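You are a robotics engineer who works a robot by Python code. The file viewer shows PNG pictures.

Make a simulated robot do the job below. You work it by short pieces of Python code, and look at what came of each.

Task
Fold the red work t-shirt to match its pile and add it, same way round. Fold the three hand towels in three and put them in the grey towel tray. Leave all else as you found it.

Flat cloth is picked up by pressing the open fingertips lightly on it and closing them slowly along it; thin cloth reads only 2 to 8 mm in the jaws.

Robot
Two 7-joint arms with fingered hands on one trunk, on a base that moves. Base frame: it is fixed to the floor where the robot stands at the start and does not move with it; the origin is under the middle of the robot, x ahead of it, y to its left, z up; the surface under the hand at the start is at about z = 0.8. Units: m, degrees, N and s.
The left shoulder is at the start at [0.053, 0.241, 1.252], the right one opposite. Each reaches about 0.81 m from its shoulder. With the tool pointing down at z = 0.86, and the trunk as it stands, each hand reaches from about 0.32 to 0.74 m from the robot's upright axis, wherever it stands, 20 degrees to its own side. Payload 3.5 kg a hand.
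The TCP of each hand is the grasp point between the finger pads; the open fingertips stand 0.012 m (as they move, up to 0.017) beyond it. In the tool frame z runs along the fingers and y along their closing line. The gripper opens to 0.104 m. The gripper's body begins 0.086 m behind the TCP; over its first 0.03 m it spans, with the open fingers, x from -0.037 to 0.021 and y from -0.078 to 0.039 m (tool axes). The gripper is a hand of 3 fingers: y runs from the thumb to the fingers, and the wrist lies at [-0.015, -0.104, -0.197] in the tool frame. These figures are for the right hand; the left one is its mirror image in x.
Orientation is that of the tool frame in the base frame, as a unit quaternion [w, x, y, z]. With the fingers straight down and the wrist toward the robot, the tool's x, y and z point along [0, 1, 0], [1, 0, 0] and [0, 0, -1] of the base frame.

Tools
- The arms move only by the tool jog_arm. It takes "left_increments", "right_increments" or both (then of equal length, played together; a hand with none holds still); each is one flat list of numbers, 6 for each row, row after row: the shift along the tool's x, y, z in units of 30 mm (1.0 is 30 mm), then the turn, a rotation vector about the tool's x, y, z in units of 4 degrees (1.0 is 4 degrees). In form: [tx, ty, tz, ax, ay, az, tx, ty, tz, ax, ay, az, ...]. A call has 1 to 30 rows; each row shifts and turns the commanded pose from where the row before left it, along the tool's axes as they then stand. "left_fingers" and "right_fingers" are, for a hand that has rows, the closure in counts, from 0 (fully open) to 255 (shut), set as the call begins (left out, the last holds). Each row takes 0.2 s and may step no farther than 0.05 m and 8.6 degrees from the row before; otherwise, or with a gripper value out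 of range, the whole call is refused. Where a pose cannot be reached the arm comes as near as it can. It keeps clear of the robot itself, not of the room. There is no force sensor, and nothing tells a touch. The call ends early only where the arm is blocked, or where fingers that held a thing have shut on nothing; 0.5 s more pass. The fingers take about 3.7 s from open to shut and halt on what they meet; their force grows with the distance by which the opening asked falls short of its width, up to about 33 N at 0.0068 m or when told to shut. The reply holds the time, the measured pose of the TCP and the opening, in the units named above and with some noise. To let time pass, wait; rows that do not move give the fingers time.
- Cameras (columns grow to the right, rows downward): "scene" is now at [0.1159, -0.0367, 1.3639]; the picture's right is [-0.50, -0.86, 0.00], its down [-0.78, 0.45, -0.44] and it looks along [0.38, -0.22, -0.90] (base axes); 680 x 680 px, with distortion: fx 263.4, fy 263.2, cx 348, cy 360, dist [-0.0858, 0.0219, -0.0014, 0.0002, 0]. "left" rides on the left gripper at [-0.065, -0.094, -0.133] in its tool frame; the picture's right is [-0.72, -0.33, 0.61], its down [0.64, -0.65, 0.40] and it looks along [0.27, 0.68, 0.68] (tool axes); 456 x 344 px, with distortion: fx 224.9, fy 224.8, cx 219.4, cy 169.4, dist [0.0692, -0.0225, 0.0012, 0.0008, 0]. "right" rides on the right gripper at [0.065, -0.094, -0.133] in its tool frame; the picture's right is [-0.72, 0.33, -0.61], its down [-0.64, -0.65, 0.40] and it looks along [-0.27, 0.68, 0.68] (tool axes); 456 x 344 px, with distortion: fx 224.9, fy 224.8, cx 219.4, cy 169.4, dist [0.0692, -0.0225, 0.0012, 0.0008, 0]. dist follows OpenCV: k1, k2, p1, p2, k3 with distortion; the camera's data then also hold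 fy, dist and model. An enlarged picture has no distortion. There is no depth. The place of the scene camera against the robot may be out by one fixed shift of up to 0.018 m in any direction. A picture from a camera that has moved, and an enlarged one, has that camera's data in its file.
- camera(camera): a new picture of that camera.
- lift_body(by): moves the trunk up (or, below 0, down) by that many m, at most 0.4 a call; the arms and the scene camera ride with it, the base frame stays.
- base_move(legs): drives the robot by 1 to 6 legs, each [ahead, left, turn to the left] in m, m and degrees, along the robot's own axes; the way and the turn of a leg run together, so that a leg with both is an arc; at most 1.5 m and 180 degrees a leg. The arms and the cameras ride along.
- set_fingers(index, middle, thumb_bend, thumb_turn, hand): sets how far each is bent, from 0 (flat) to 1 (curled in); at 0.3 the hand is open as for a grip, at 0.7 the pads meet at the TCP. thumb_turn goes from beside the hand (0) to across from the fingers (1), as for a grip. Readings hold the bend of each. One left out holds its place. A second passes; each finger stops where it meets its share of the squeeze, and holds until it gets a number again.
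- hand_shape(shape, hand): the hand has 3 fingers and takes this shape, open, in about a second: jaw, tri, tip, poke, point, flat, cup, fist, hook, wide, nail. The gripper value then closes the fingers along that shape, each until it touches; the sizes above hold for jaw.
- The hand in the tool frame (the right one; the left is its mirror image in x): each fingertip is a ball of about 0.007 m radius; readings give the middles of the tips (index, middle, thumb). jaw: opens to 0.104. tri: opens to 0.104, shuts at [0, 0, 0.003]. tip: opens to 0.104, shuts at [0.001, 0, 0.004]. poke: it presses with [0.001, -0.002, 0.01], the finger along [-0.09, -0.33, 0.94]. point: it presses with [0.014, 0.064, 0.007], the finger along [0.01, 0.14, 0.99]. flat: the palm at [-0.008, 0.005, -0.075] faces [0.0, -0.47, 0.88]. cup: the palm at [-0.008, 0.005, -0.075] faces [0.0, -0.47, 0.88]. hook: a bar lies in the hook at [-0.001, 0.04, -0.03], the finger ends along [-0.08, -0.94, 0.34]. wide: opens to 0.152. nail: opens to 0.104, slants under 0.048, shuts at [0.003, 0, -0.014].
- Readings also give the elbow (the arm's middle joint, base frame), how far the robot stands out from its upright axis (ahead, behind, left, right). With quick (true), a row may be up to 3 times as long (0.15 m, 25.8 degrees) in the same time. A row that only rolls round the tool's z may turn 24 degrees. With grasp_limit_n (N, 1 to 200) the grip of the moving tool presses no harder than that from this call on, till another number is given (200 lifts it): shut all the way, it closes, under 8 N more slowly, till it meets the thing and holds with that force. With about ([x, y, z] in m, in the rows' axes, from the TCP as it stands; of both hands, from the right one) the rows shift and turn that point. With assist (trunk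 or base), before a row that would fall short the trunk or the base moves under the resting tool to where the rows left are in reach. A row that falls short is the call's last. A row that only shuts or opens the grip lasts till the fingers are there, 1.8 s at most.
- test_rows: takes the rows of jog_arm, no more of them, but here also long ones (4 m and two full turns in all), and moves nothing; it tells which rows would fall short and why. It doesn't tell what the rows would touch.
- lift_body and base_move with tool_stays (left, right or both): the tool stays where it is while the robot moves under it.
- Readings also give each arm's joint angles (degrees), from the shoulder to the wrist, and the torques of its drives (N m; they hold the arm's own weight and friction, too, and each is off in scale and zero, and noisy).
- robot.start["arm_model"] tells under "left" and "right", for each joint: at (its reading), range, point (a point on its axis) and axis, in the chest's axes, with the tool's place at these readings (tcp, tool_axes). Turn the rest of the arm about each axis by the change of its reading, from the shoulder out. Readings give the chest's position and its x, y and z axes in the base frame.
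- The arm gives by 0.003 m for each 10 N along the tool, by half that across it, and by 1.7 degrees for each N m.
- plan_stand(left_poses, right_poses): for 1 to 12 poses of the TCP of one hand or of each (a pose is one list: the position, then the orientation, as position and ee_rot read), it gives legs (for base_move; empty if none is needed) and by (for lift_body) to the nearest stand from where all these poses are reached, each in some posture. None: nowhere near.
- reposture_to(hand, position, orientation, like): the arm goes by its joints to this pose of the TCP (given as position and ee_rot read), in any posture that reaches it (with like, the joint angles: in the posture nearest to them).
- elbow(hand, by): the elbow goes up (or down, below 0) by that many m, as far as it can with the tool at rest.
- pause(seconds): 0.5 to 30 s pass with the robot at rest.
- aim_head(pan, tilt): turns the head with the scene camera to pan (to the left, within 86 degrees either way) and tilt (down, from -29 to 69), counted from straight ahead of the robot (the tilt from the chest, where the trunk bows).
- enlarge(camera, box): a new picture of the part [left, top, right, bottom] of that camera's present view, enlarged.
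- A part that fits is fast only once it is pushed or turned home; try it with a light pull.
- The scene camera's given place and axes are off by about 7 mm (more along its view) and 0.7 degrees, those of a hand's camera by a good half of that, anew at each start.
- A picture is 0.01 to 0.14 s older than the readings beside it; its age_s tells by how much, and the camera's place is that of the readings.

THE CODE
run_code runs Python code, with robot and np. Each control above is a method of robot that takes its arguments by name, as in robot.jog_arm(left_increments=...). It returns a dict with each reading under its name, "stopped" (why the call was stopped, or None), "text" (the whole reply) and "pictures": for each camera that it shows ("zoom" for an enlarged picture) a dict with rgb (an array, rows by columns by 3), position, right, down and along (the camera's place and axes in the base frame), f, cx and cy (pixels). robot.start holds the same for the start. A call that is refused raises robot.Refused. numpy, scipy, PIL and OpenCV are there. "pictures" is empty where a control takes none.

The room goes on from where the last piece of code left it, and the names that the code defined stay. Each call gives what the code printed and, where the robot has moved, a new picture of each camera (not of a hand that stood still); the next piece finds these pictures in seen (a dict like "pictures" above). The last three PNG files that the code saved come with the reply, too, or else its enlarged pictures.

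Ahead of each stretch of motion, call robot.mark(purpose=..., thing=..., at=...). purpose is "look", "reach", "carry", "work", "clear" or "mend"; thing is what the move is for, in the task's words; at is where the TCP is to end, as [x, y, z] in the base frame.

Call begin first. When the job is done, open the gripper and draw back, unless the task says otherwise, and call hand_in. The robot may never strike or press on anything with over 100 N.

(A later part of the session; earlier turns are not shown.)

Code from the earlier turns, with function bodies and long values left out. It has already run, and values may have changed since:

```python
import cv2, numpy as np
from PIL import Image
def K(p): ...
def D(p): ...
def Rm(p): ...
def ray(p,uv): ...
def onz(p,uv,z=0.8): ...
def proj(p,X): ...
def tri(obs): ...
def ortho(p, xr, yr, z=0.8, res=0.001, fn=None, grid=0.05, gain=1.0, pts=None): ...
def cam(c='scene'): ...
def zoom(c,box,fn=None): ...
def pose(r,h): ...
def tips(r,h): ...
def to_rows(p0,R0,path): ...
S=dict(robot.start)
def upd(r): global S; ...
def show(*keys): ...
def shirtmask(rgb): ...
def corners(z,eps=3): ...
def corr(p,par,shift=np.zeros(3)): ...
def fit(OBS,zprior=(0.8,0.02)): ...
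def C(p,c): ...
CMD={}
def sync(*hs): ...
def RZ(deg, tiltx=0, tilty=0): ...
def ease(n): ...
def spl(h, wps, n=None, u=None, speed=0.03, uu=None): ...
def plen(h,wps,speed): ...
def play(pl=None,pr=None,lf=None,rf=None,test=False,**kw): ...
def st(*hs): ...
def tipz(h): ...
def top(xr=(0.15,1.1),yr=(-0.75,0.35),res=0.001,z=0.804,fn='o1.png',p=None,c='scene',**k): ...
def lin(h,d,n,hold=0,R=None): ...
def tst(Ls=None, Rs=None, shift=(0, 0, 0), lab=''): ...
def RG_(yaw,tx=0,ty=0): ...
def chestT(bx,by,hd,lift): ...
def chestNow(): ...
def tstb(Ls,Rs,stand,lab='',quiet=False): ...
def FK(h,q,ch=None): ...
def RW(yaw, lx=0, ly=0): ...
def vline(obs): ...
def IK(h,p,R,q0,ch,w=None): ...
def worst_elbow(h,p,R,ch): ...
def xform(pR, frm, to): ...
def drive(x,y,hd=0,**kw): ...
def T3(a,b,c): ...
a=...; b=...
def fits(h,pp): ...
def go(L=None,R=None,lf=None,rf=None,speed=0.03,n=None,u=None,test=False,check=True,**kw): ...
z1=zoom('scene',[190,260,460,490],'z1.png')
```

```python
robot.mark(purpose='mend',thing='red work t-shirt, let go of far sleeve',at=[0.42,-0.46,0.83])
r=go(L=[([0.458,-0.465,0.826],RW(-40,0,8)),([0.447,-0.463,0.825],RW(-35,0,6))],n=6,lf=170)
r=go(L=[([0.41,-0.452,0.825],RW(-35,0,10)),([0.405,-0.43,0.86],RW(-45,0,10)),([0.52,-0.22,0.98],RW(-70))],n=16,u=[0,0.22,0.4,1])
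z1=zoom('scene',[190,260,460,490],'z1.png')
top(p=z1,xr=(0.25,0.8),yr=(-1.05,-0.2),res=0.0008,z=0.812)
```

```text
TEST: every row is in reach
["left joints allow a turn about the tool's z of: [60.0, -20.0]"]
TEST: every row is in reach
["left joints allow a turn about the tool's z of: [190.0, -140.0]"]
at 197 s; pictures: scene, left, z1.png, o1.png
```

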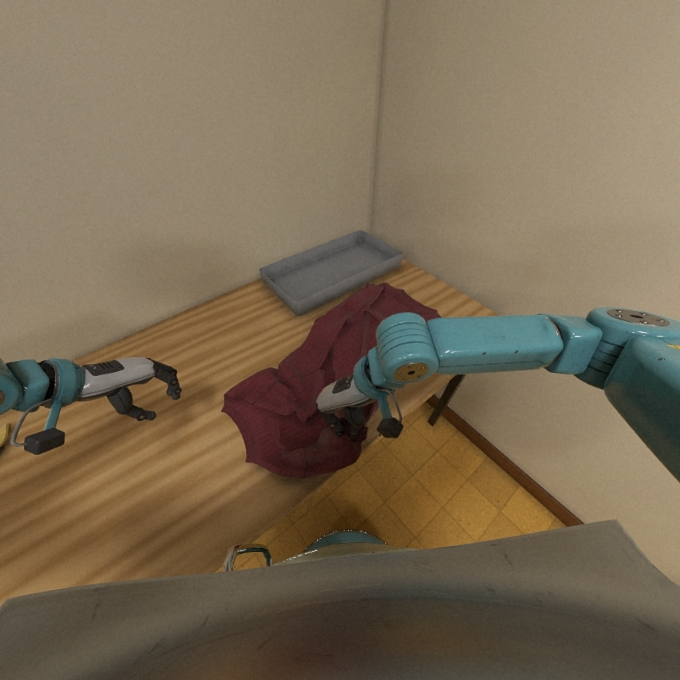

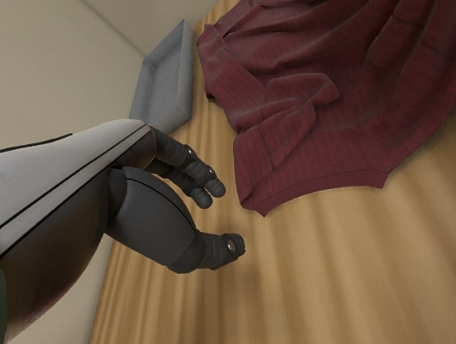

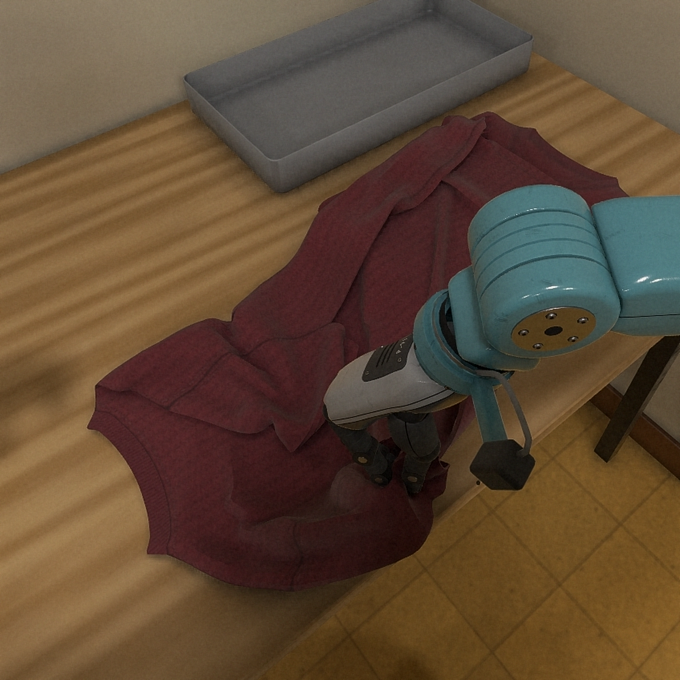

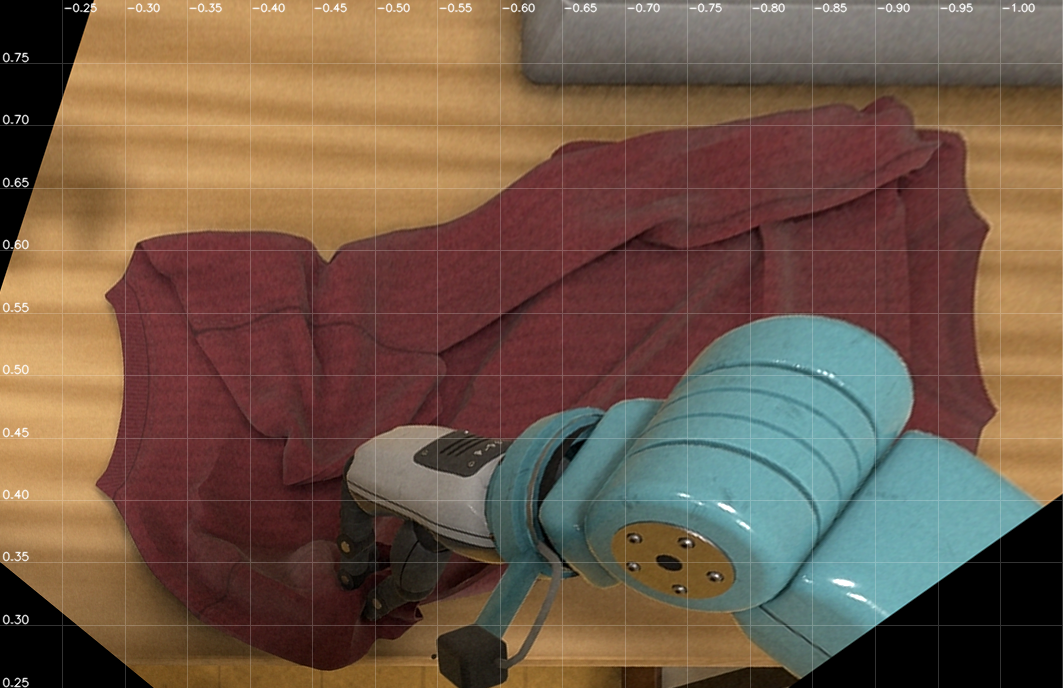

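```python
robot.mark(purpose='mend',thing='red work t-shirt, refold the near side',at=[0.535,-0.455,0.855])
r=go(R=[([0.37,-0.455,0.975],RW(35,0,12)),([0.46,-0.455,0.935],RW(42,0,8)),([0.53,-0.455,0.858],RW(48,0,5))],n=15)
z1=zoom('scene',[190,260,460,490],'z1.png')
a=top(p=z1,xr=(0.25,0.8),yr=(-1.05,-0.2),res=0.001,z=0.812,fn=None); b=top(p=cam('left'),c='left',xr=(0.25,0.8),yr=(-0.75,-0.2),res=0.001,z=0.812,fn=None)
Image.fromarray(np.hstack([a,b])).save('o1.png')
```

```text
TEST: right hand would fall short: row 15 (row 15: the arm is stretched; short by 0.005 m and 0.0 degrees; the last pose is in reach with the trunk moved by -0.1 m; with assist the robot looks for a place from which the rows are in reach)
Traceback (most recent call last):
  File "code76", line 2, in <module>
    r=go(R=[([0.37,-0.455,0.975],RW(35,0,12)),([0.46,-0.455,0.935],RW(42,0,8)),([0.53,-0.455,0.858],RW(48,0,5))],n=15)
  File "code72", line 12, in go
    if check and not play(pl,pr,test=True): raise RuntimeError('out of reach')
                                            ^^^^^^^^^^^^^^^^^^^^^^^^^^^^^^^^^^
RuntimeError: out of reach
at 197 s; pictures: scene
```

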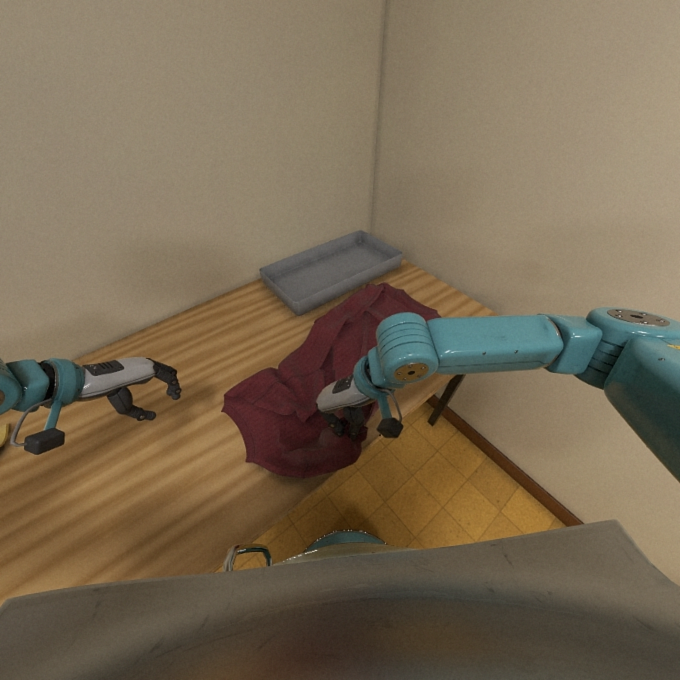

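```python
r=go(R=[([0.37,-0.455,0.975],RW(33,0,8)),([0.46,-0.455,0.935],RW(38,0,0)),([0.53,-0.455,0.858],RW(40,0,-8))],n=15)
z1=zoom('scene',[190,260,460,490],'z1.png')
a=top(p=z1,xr=(0.25,0.8),yr=(-1.05,-0.2),res=0.001,z=0.812,fn=None); b=top(p=cam('left'),c='left',xr=(0.25,0.8),yr=(-0.75,-0.2),res=0.001,z=0.812,fn=None)
Image.fromarray(np.hstack([a,b])).save('o1.png')
```

```text
TEST: every row is in reach
["right joints allow a turn about the tool's z of: [0.0, -20.0]"]
at 200 s; pictures: scene, right, z1.png, o1.png
```

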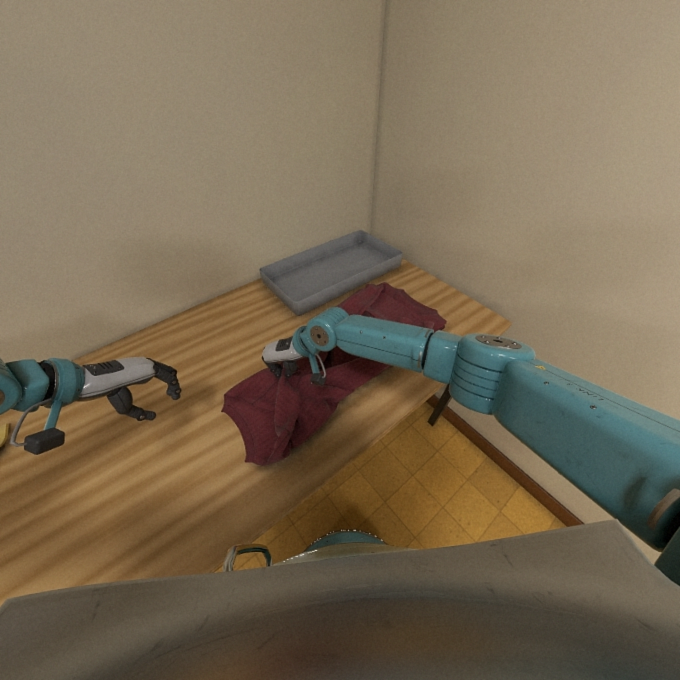

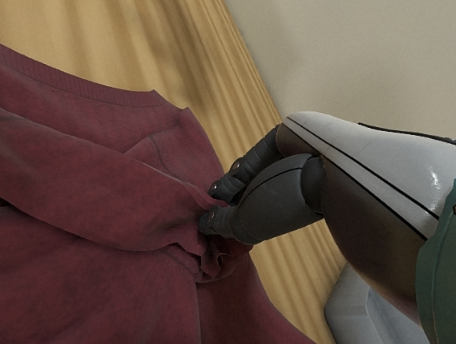

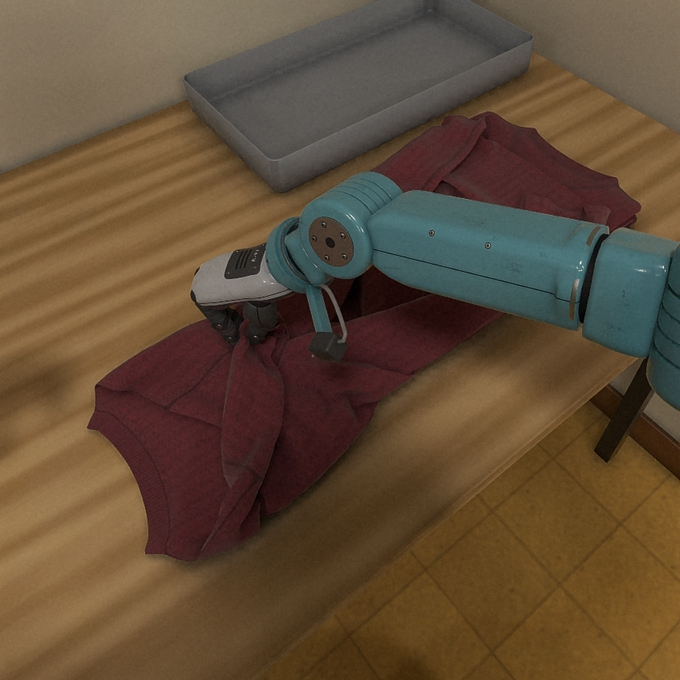

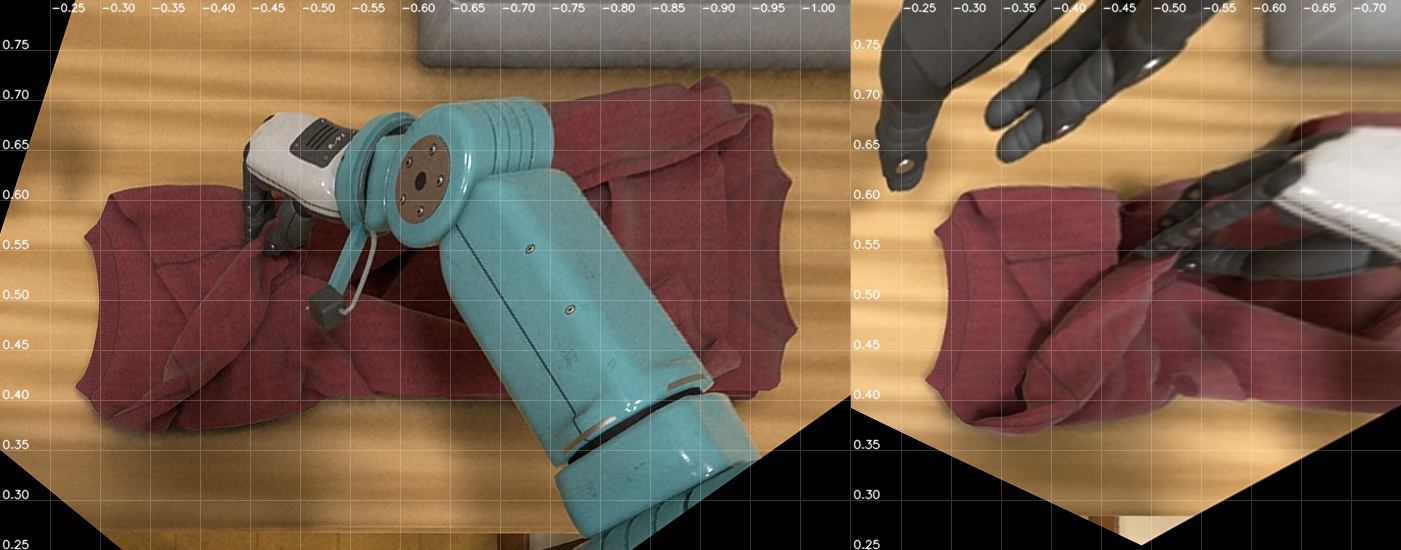

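```python
r=go(R=[([0.522,-0.452,0.835],RW(42,0,-8))],n=3)
r=go(R=[([0.528,-0.45,0.835],RW(42,0,-8))],n=6,rf=150)
r=go(R=[([0.535,-0.45,0.88],RW(40,0,-8)),([0.43,-0.40,1.14],RW(30))],n=12,u=[0,0.2,1])
za=zoom('scene',[200,260,480,480],'z1.png')
top(p=za,xr=(0.3,0.78),yr=(-1.05,-0.2),res=0.0007,z=0.83,fn='o1.png')
```

```text
TEST: every row is in reach
["right joints allow a turn about the tool's z of: [0.0, -20.0]"]
TEST: every row is in reach
["right joints allow a turn about the tool's z of: [0.0, -20.0]"]
TEST: every row is in reach
["right joints allow a turn about the tool's z of: [120.0, -100.0]"]
at 207 s; pictures: scene, right, z1.png, o1.png
```

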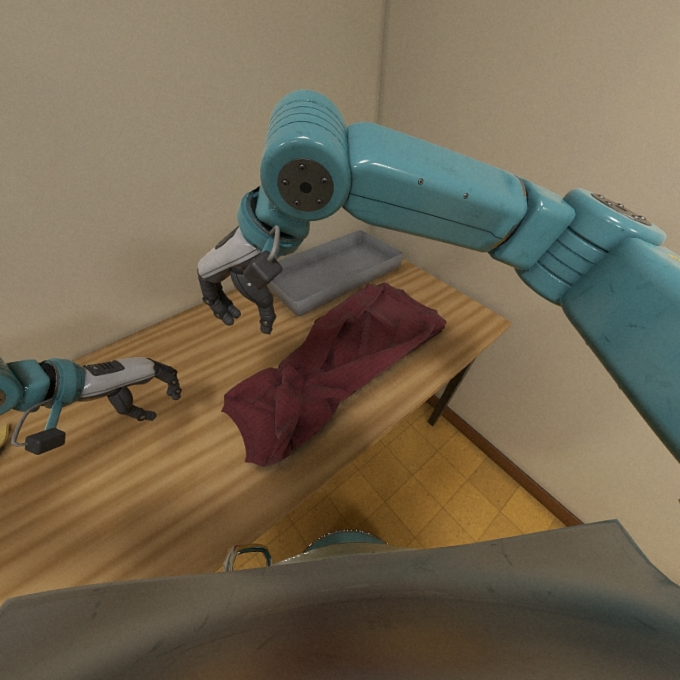

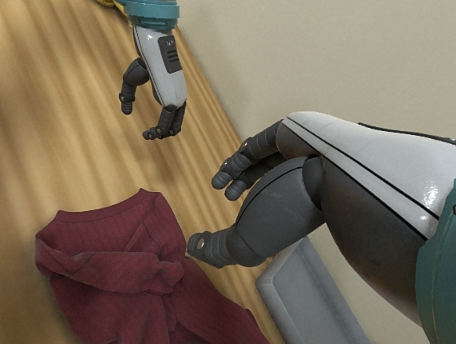

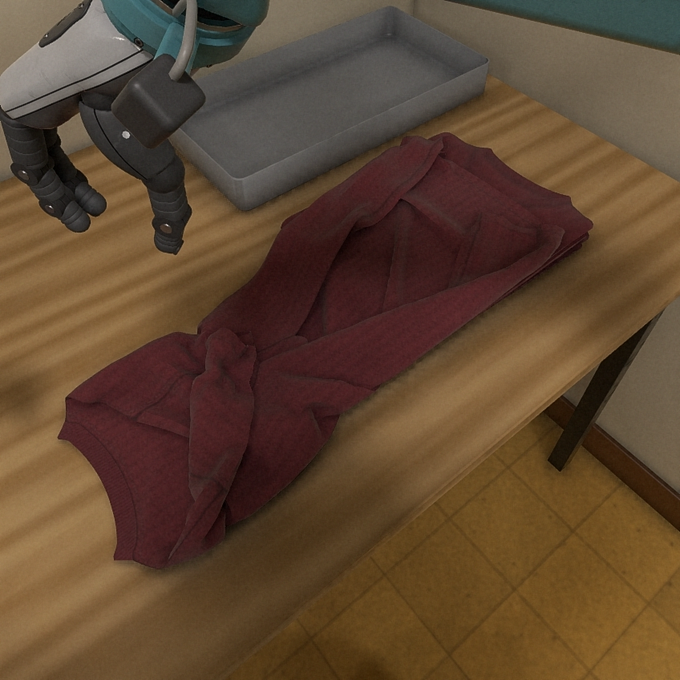

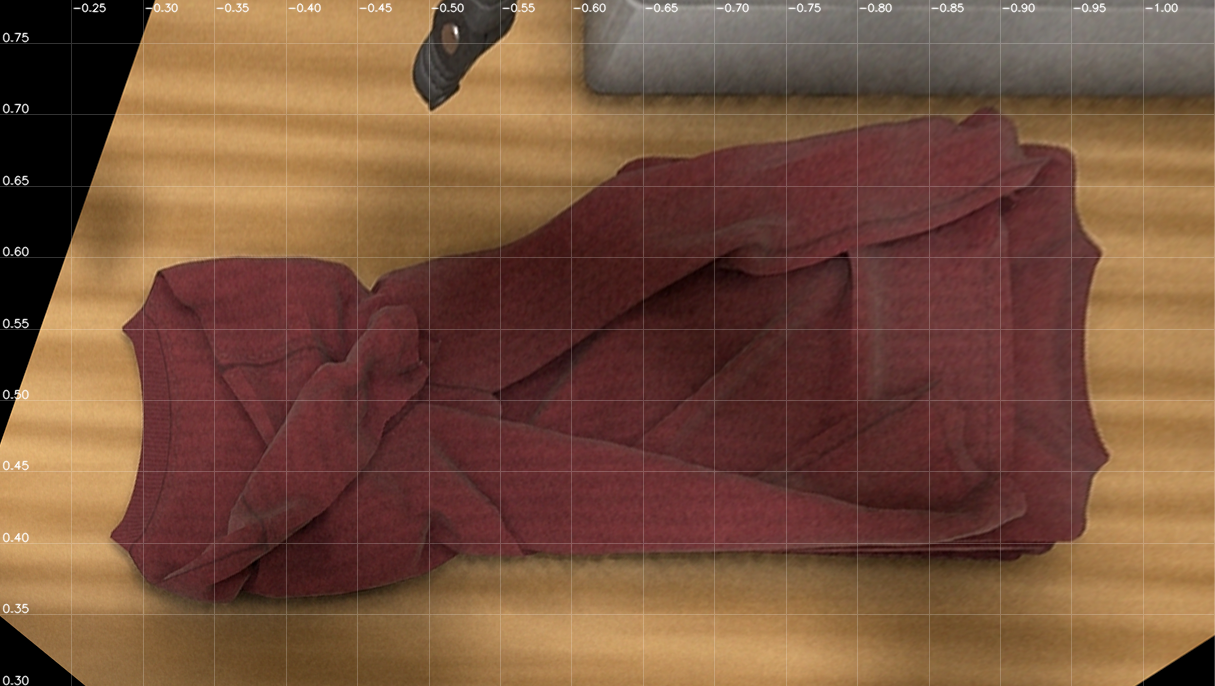

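```python
robot.mark(purpose='mend',thing='red work t-shirt, hem corners',at=[0.655,-0.9,0.9])
r=drive(0.024,-0.63,-33.5)
za=zoom('scene',[235,295,385,445],'z1.png')
top(p=za,xr=(0.33,0.76),yr=(-1.03,-0.62),res=0.0006,z=0.852,fn='o1.png')
zl_=zoom('left',[200,0,456,190],'z2.png'); zr_=zoom('right',[40,150,300,344])
```

```text
stand [0.0317, -0.6257, -33.4]
at 209 s; pictures: scene, right, left, z1.png, o1.png, z2.png
```

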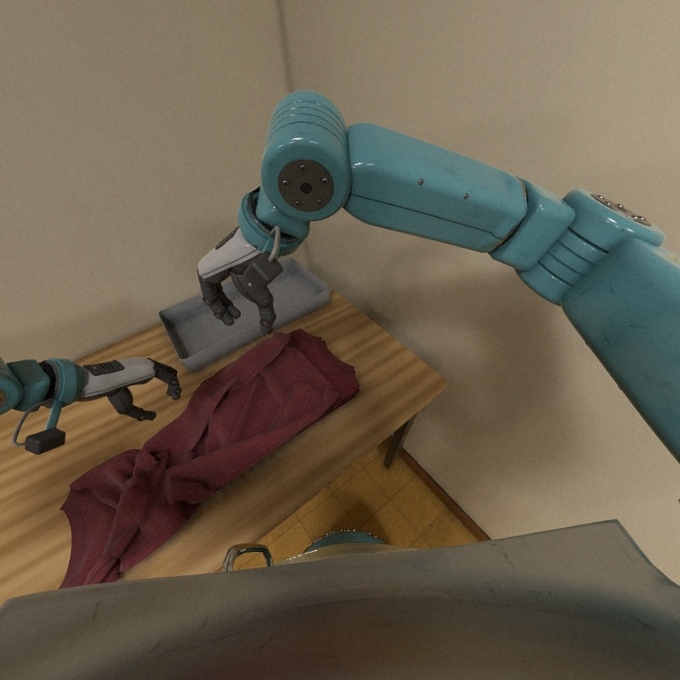

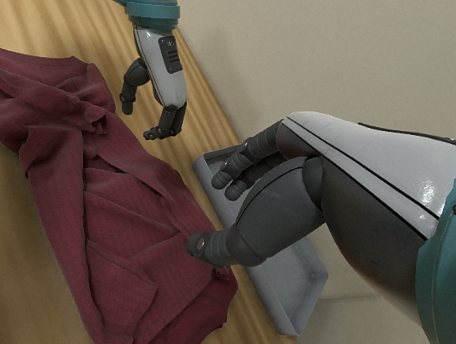

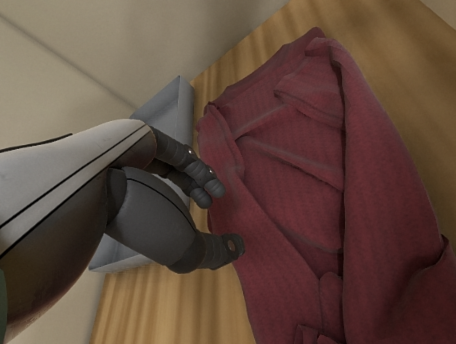

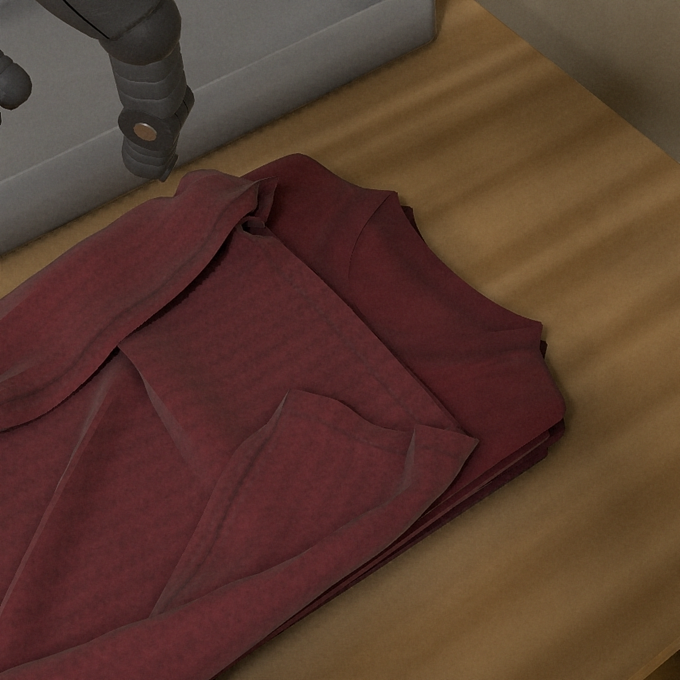

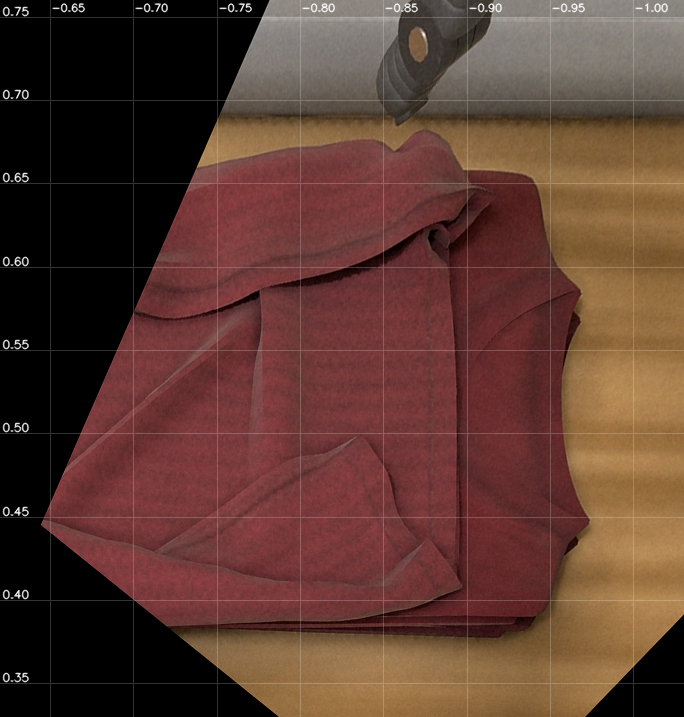

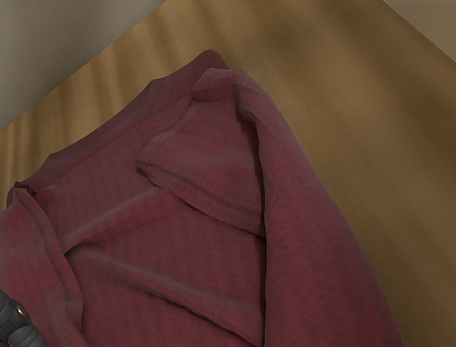

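```python
ZA=C(za,'scene')
print(tri([(ZA,(289,391)),(C(zl_,'left'),(137,168))]),tri([(ZA,(278,181)),(C(zl_,'left'),(18,183))]))
Lw=[([0.60,-0.76,0.98],RW(-72,0,-5)),([0.638,-0.895,0.905],RW(-75,0,-10))]
Rw=[([0.46,-0.81,1.0],RW(-20)),([0.487,-0.826,0.90],RW(-45))]
r=go(L=Lw,R=Rw,lf=160,rf=145,n=16)
st(); show('right_elbow')
pl=cam('left'); pr=cam('right')
ims=[top(p=p_,c=c_,xr=(0.38,0.74),yr=(-1.0,-0.72),res=0.0006,z=0.855,fn=None,pts=list(tips(S,'left'))+list(tips(S,'right'))) for p_,c_ in ((pl,'left'),(pr,'right'))]
Image.fromarray(np.hstack(ims)).save('o1.png')
```

```text
(array([ 0.4995, -0.8354,  0.8508]), [np.float64(0.00041289072696600217), np.float64(0.00041289072696596395)]) (array([ 0.6342, -0.9128,  0.8591]), [np.float64(0.0009936766341644711), np.float64(0.0009936766341642725)])
TEST: every row is in reach
["left joints allow a turn about the tool's z of: [30.0, -50.0]", "right joints allow a turn about the tool's z of: [30.0, -130.0]"]
left pos [ 0.638  -0.8938  0.9049] err mm [ 0.   1.2 -0.1] rot err [ 0.2 -0.1 -0.1] w 0.0389 bend [0.55, 0.55, 0.55, 1.0]
   tips [[0.6398, -0.9204, 0.9011], [0.6554, -0.9175, 0.9046], [0.6317, -0.8678, 0.8997]]
   q [69.0, 20.8, -72.1, 60.3, 58.7, -43.0, -5.1] tau [11.21, -0.48, 4.7, 2.66, 0.12, 0.57, 0.14]
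right pos [ 0.4865 -0.8255  0.9002] err mm [-0.5  0.5  0.2] rot err [-0.1 -0.   0.1] w 0.0443 bend [0.53, 0.53, 0.53, 1.0]
   tips [[0.5124, -0.8429, 0.897], [0.4996, -0.853, 0.8965], [0.466, -0.804, 0.896]]
   q [71.2, -6.5, -92.6, 75.5, 28.4, -89.0, 97.7] tau [9.71, -2.26, 5.45, 2.57, -0.48, 0.04, 0.0]
time_s 212.3
left_position [0.638, -0.8938, 0.9049]
left_ee_rot [0.023, 0.987, 0.13, 0.087]
left_grip_width 0.0389
right_position [0.4865, -0.8255, 0.9002]
right_ee_rot [0.013, 0.924, 0.382, 0.005]
right_grip_width 0.0443
robot x, y, heading [0.0317, -0.6257, -33.4]
right_elbow [0.202, -0.954, 1.132]
at 212 s; pictures: scene, right, left, o1.png
```

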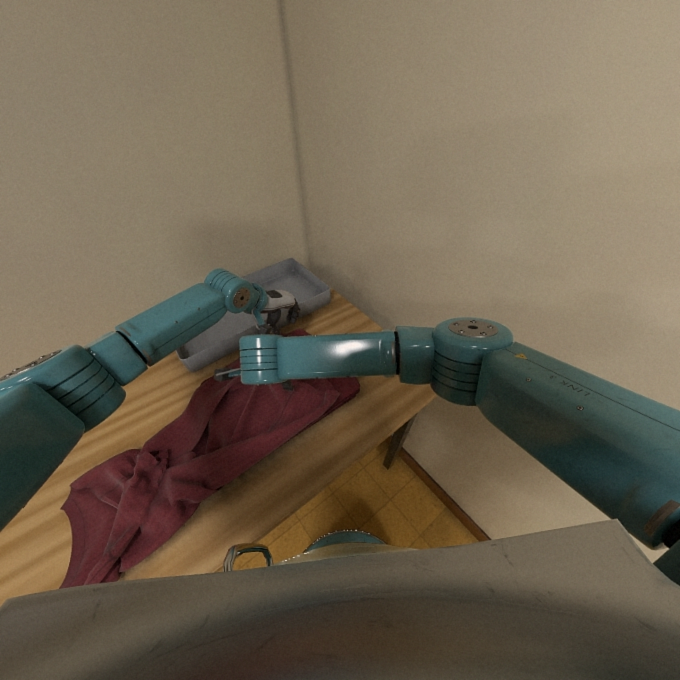

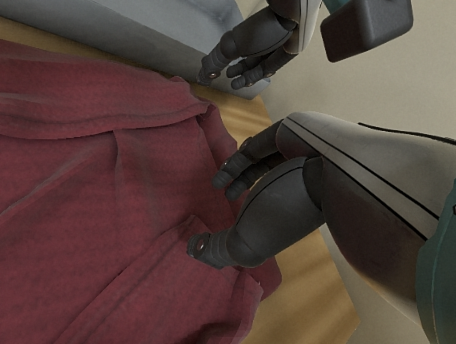

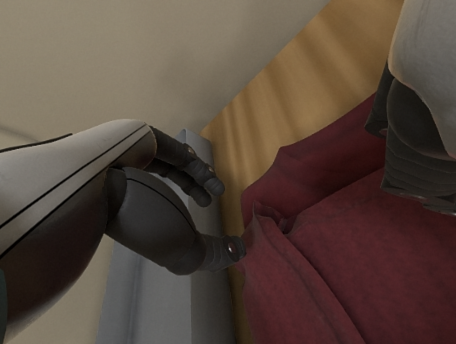

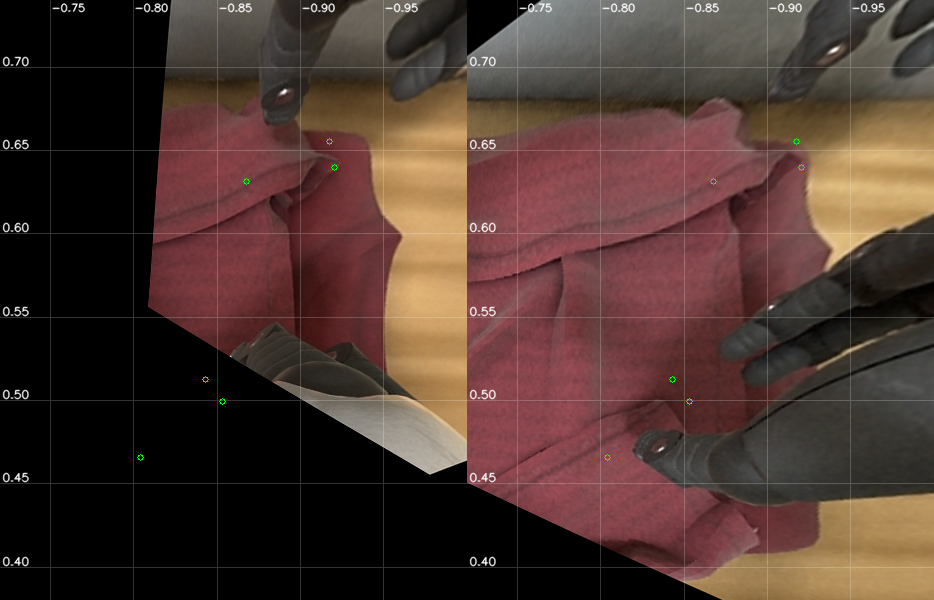

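```python
zl_=zoom('left',[225,185,315,253],'z1.png'); zr_=zoom('right',[150,65,250,140],'z2.png'); z3=zoom('right',[150,190,250,265],'z3.png')
```

```text
at 212 s; pictures: z1.png, z2.png, z3.png
```

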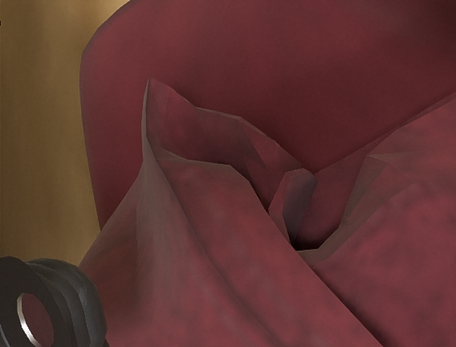

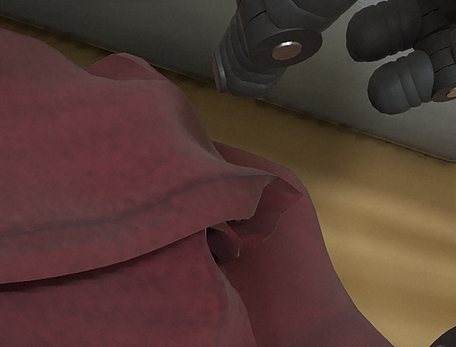

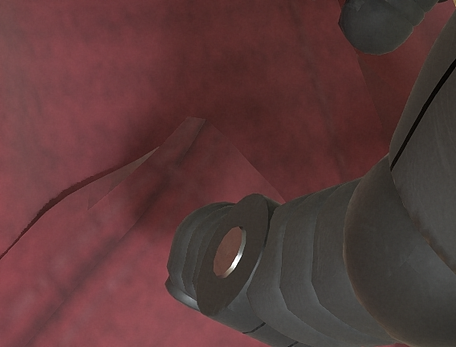

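```python
r=go(L=[([0.631,-0.899,0.8645],RW(-80,0,-8))],R=[([0.487,-0.826,0.8568],RG_(-45,-1.5))],n=5)
st(); print(tipz('left'),tipz('right'))
r=play(lin('left',[-0.002,0.015,0],8,1),lin('right',[-0.013,0.013,0],8,1),lf=255,rf=255)
st()
r=go(L=[([0.635,-0.868,0.915],RW(-78,0,-8))],R=[([0.458,-0.805,0.905],RG_(-40))],n=5)
st()
z1=zoom('scene',[215,295,385,455],'z1.png')
```

```text
TEST: every row is in reach
["left joints allow a turn about the tool's z of: [10.0, 0.0]", "right joints allow a turn about the tool's z of: [30.0, -80.0]"]
left pos [ 0.631  -0.8975  0.8646] err mm [0.  1.5 0.1] rot err [-0.   0.   0.1] w 0.0389 bend [0.55, 0.55, 0.55, 1.0]
   tips [[0.6302, -0.9241, 0.8604], [0.6461, -0.9226, 0.8635], [0.6271, -0.8704, 0.8602]]
   q [66.5, 16.3, -70.9, 49.5, 68.8, -39.5, -21.9] tau [10.96, -1.22, 3.9, 2.67, 0.23, 0.44, 0.18]
right pos [ 0.4868 -0.8248  0.8573] err mm [-0.2  1.2  0.5] rot err [ 0.2 -0.1 -0. ] w 0.0443 bend [0.53, 0.53, 0.53, 1.0]
   tips [[0.5127, -0.8422, 0.8548], [0.5, -0.8524, 0.8542], [0.4664, -0.8034, 0.8524]]
   q [65.1, -7.9, -93.1, 69.9, 21.4, -85.0, 97.5] tau [9.28, -3.21, 4.74, 2.46, -0.41, 0.0, 0.02]
[0.8534 0.8565 0.8532] [0.8478 0.8472 0.8454]
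["left joints allow a turn about the tool's z of: [20.0, -80.0]", "right joints allow a turn about the tool's z of: [30.0, -80.0]"]
left pos [ 0.6293 -0.882   0.8648] err mm [0.3 2.  0.3] rot err [-0.   0.2  0.1] w 0.0 bend [0.71, 0.71, 0.7, 1.0]
   tips [[0.6246, -0.8852, 0.8595], [0.6403, -0.8809, 0.862], [0.6293, -0.8755, 0.8605]]
   q [65.3, 20.2, -71.0, 55.5, 67.1, -40.0, -19.0] tau [10.66, -0.85, 4.25, 2.4, 0.33, 0.44, 0.1]
right pos [ 0.4736 -0.812   0.857 ] err mm [-0.4  1.   0.2] rot err [ 0.2 -0.1 -0. ] w 0.0 bend [0.7, 0.7, 0.7, 1.0]
   tips [[0.4805, -0.8105, 0.8528], [0.4685, -0.8229, 0.8521], [0.4658, -0.8045, 0.8524]]
   q [64.1, -7.7, -93.6, 73.4, 20.5, -87.8, 99.2] tau [8.81, -3.11, 4.72, 2.48, -0.37, -0.02, -0.03]
TEST: every row is in reach
["left joints allow a turn about the tool's z of: [40.0, -110.0]", "right joints allow a turn about the tool's z of: [50.0, -150.0]"]
left pos [ 0.6355 -0.8662  0.9151] err mm [0.5 1.8 0.1] rot err [-0.1 -0.1  0.1] w 0.0 bend [0.7, 0.71, 0.7, 1.0]
   tips [[0.6302, -0.8721, 0.9104], [0.6468, -0.8663, 0.9131], [0.6353, -0.8629, 0.9129]]
   q [69.2, 26.8, -71.9, 66.4, 65.5, -45.0, -10.2] tau [10.63, -0.49, 5.08, 2.27, 0.33, 0.51, 0.06]
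right pos [ 0.4574 -0.8041  0.905 ] err mm [-0.6  0.9  0. ] rot err [ 0.3  0.1 -0.1] w 0.0 bend [0.7, 0.7, 0.7, 1.0]
   tips [[0.464, -0.8019, 0.9007], [0.4529, -0.817, 0.8996], [0.4488, -0.7972, 0.9007]]
   q [67.6, -3.6, -90.3, 86.0, 24.4, -93.5, 95.3] tau [9.68, -2.86, 5.94, 2.37, -0.42, 0.04, 0.0]
at 218 s; pictures: scene, right, left, z1.png
```

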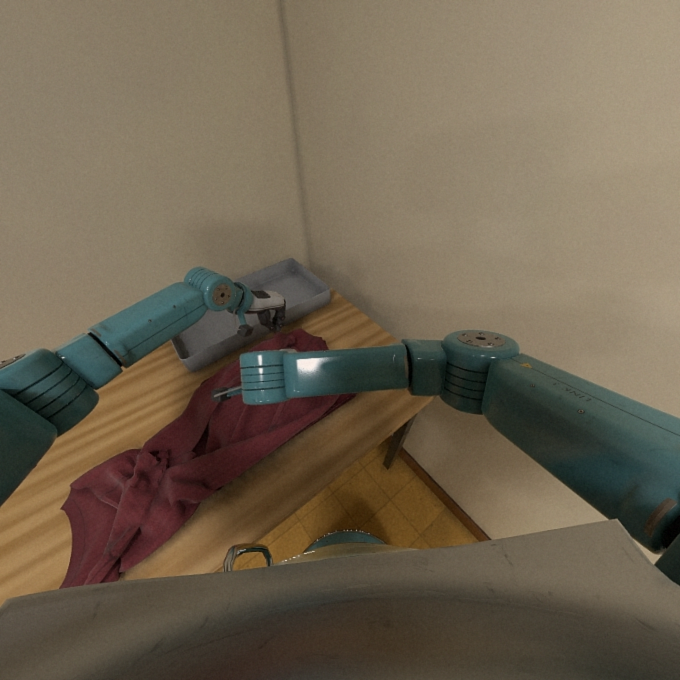

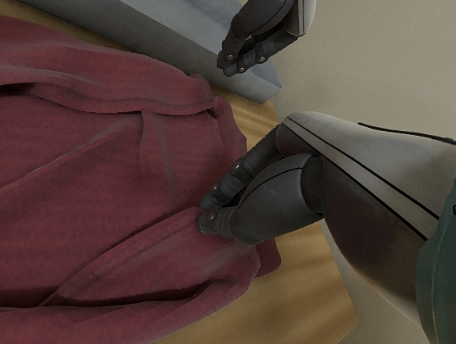

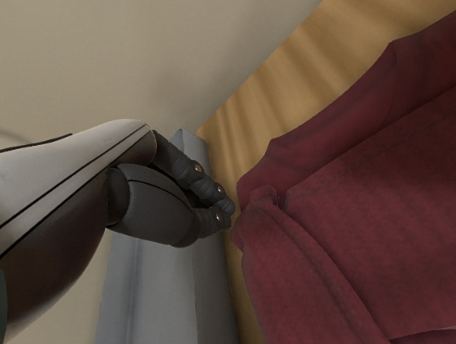

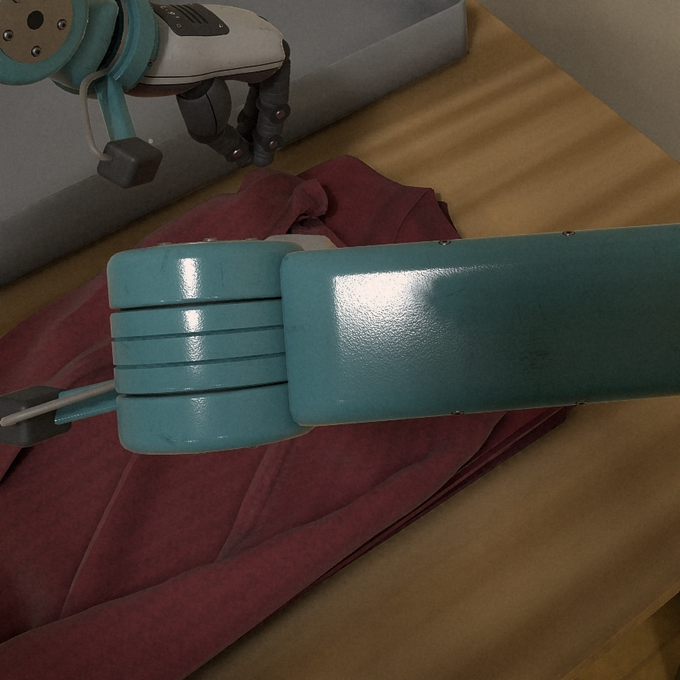

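```python
zr_=zoom('right',[130,150,290,290],'z2.png'); zl_=zoom('left',[215,160,335,270],'z1.png')
pl=cam('left'); pr=cam('right')
ims=[top(p=p_,c=c_,xr=(0.38,0.74),yr=(-1.0,-0.66),res=0.0006,z=0.852,fn=None) for p_,c_ in ((pl,'left'),(pr,'right'))]
Image.fromarray(np.hstack(ims)).save('o1.png')
```

```text
at 218 s; pictures: z2.png, z1.png, o1.png
```

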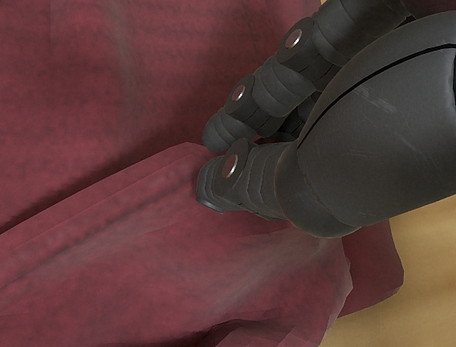

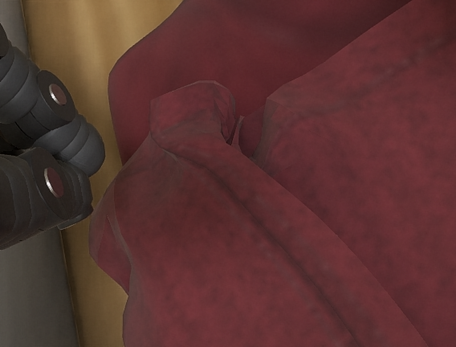

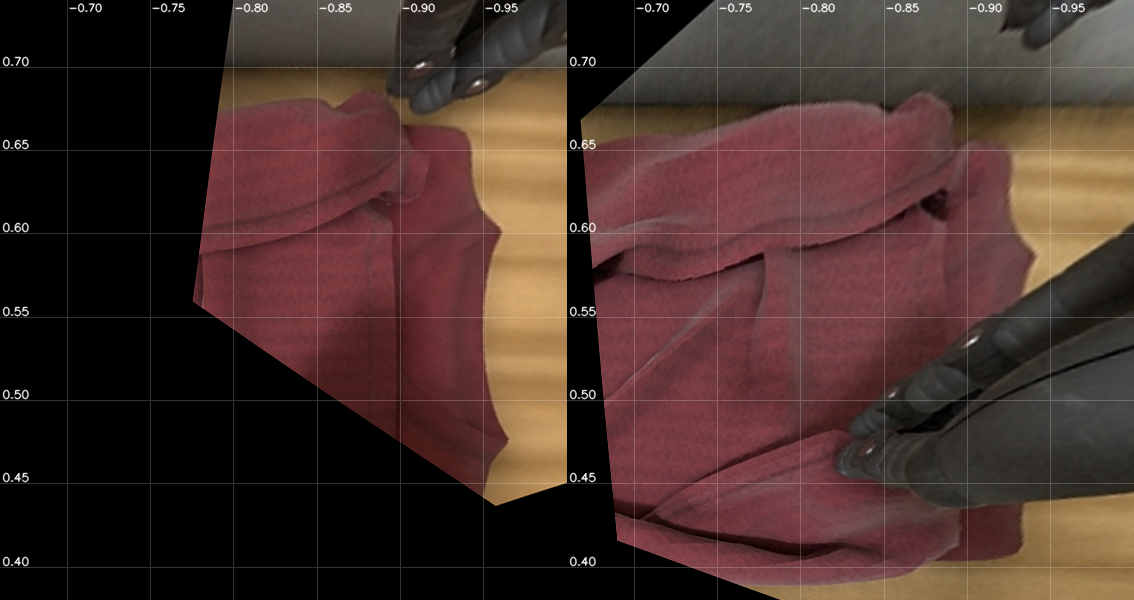

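```python
Rw=[([0.40,-0.81,0.935],RW(-10,0,5)),([0.34,-0.82,0.935],RW(15,0,8))]
Lw=[([0.628,-0.865,0.91],RW(-45,0,-4)),([0.622,-0.864,0.895],RW(-8))]
r=go(L=Lw,R=Rw,lf=135,n=14)
st()
pl=cam('left')
top(p=pl,c='left',xr=(0.5,0.74),yr=(-1.0,-0.72),res=0.0005,z=0.855,pts=list(tips(S,'left')))
zl_=zoom('left',[170,140,330,270],'z1.png')
```

```text
TEST: every row is in reach
["left joints allow a turn about the tool's z of: [100.0, -40.0]", "right joints allow a turn about the tool's z of: [120.0, -130.0]"]
left pos [ 0.6216 -0.8629  0.895 ] err mm [-0.4  1.1  0. ] rot err [-0.1 -0.  -0.1] w 0.049 bend [0.51, 0.51, 0.5, 1.0]
   tips [[0.6515, -0.8723, 0.8922], [0.6552, -0.857, 0.8923], [0.5883, -0.8589, 0.8913]]
   q [62.5, 13.3, -65.6, 67.8, 17.7, -80.1, 75.7] tau [10.67, -1.12, 4.08, 3.25, -0.35, 0.11, 0.08]
right pos [ 0.3396 -0.8186  0.9354] err mm [-0.4  1.4  0.4] rot err [ 0.2 -0.1  0.2] w 0.0 bend [0.7, 0.7, 0.7, 1.0]
   tips [[0.341, -0.812, 0.9308], [0.3467, -0.8297, 0.929], [0.3285, -0.8216, 0.9326]]
   q [75.5, 25.4, -92.5, 119.4, 47.0, -67.6, 51.6] tau [8.25, -0.79, 6.53, 2.05, -0.16, 0.26, 0.04]
at 222 s; pictures: scene, right, left, o1.png, z1.png
```

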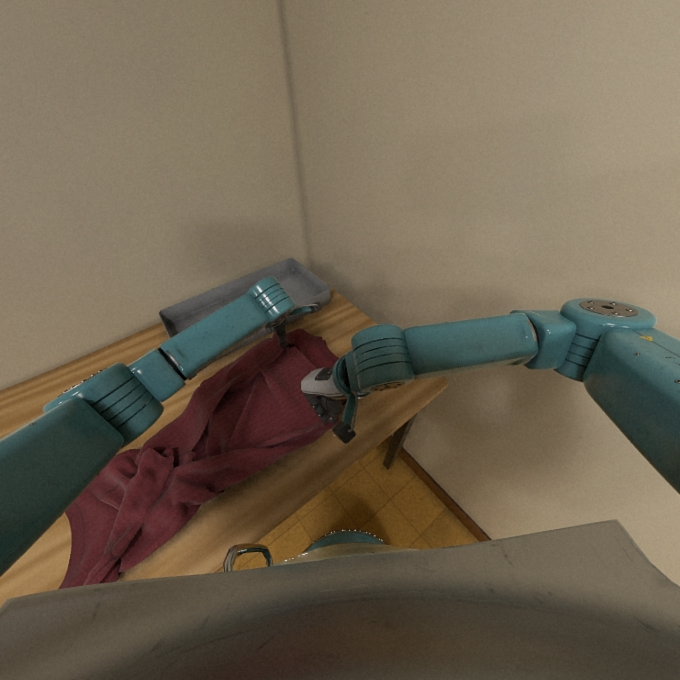

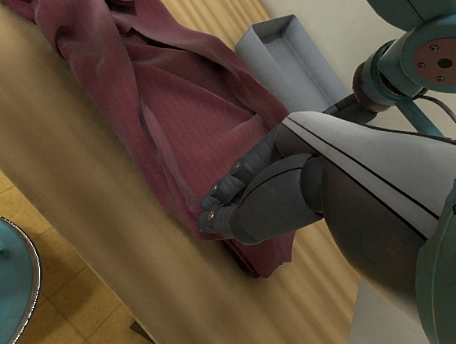

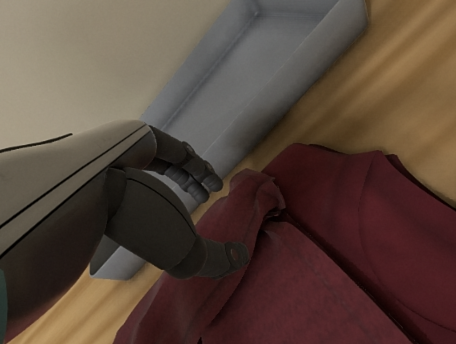

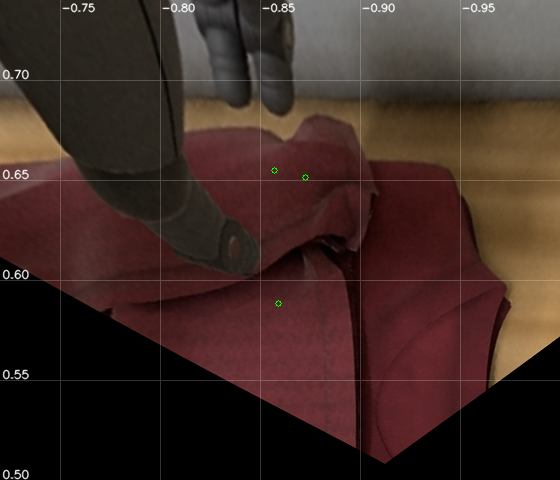

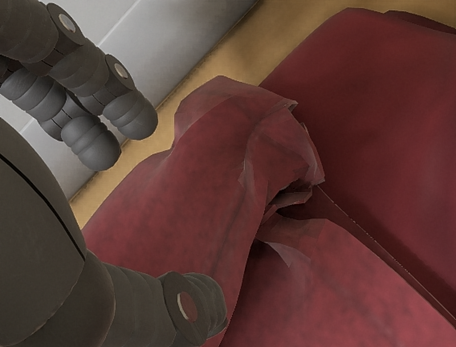

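```python
r=go(L=[([0.622,-0.853,0.8585],RG_(-3,0))],n=4)
st('left'); print(tipz('left'))
r=play(lin('left',[0.022,0,0.0005],9,0),None,lf=255)
st('left')
r=go(L=[([0.66,-0.845,0.925],RG_(-10))],n=5)
st('left')
z1=zoom('scene',[215,285,385,455],'z1.png')
```

```text
TEST: every row is in reach
["left joints allow a turn about the tool's z of: [100.0, -30.0]"]
left pos [ 0.6219 -0.851   0.8584] err mm [-0.1  2.  -0.1] rot err [-0.1  0.   0. ] w 0.049 bend [0.51, 0.51, 0.5, 1.0]
   tips [[0.6525, -0.8578, 0.8556], [0.6549, -0.8423, 0.8557], [0.5884, -0.8498, 0.8548]]
   q [59.4, 11.9, -65.9, 63.4, 14.2, -78.4, 80.6] tau [10.0, -1.19, 3.65, 3.57, -0.45, 0.06, 0.16]
[0.8486 0.8487 0.8478]
["left joints allow a turn about the tool's z of: [90.0, -30.0]"]
left pos [ 0.6438 -0.8516  0.8586] err mm [-0.2  1.4 -0.4] rot err [-0.1  0.   0. ] w 0.0 bend [0.71, 0.74, 0.69, 1.0]
   tips [[0.6443, -0.8581, 0.8554], [0.6391, -0.841, 0.8582], [0.6379, -0.8509, 0.8565]]
   q [61.0, 10.6, -64.9, 57.1, 15.0, -74.4, 77.8] tau [9.89, -1.54, 3.63, 3.26, -0.25, 0.11, 0.18]
TEST: every row is in reach
["left joints allow a turn about the tool's z of: [90.0, -40.0]"]
left pos [ 0.6596 -0.843   0.9245] err mm [-0.4  2.  -0.5] rot err [ 0.1 -0.1  0.1] w 0.0 bend [0.71, 0.74, 0.7, 1.0]
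   tips [[0.6597, -0.8492, 0.9206], [0.6562, -0.8319, 0.924], [0.6549, -0.8426, 0.9241]]
   q [65.5, 17.7, -63.4, 67.8, 22.4, -77.8, 68.6] tau [10.57, -1.0, 4.41, 3.07, -0.44, 0.31, 0.14]
at 228 s; pictures: scene, left, z1.png
```

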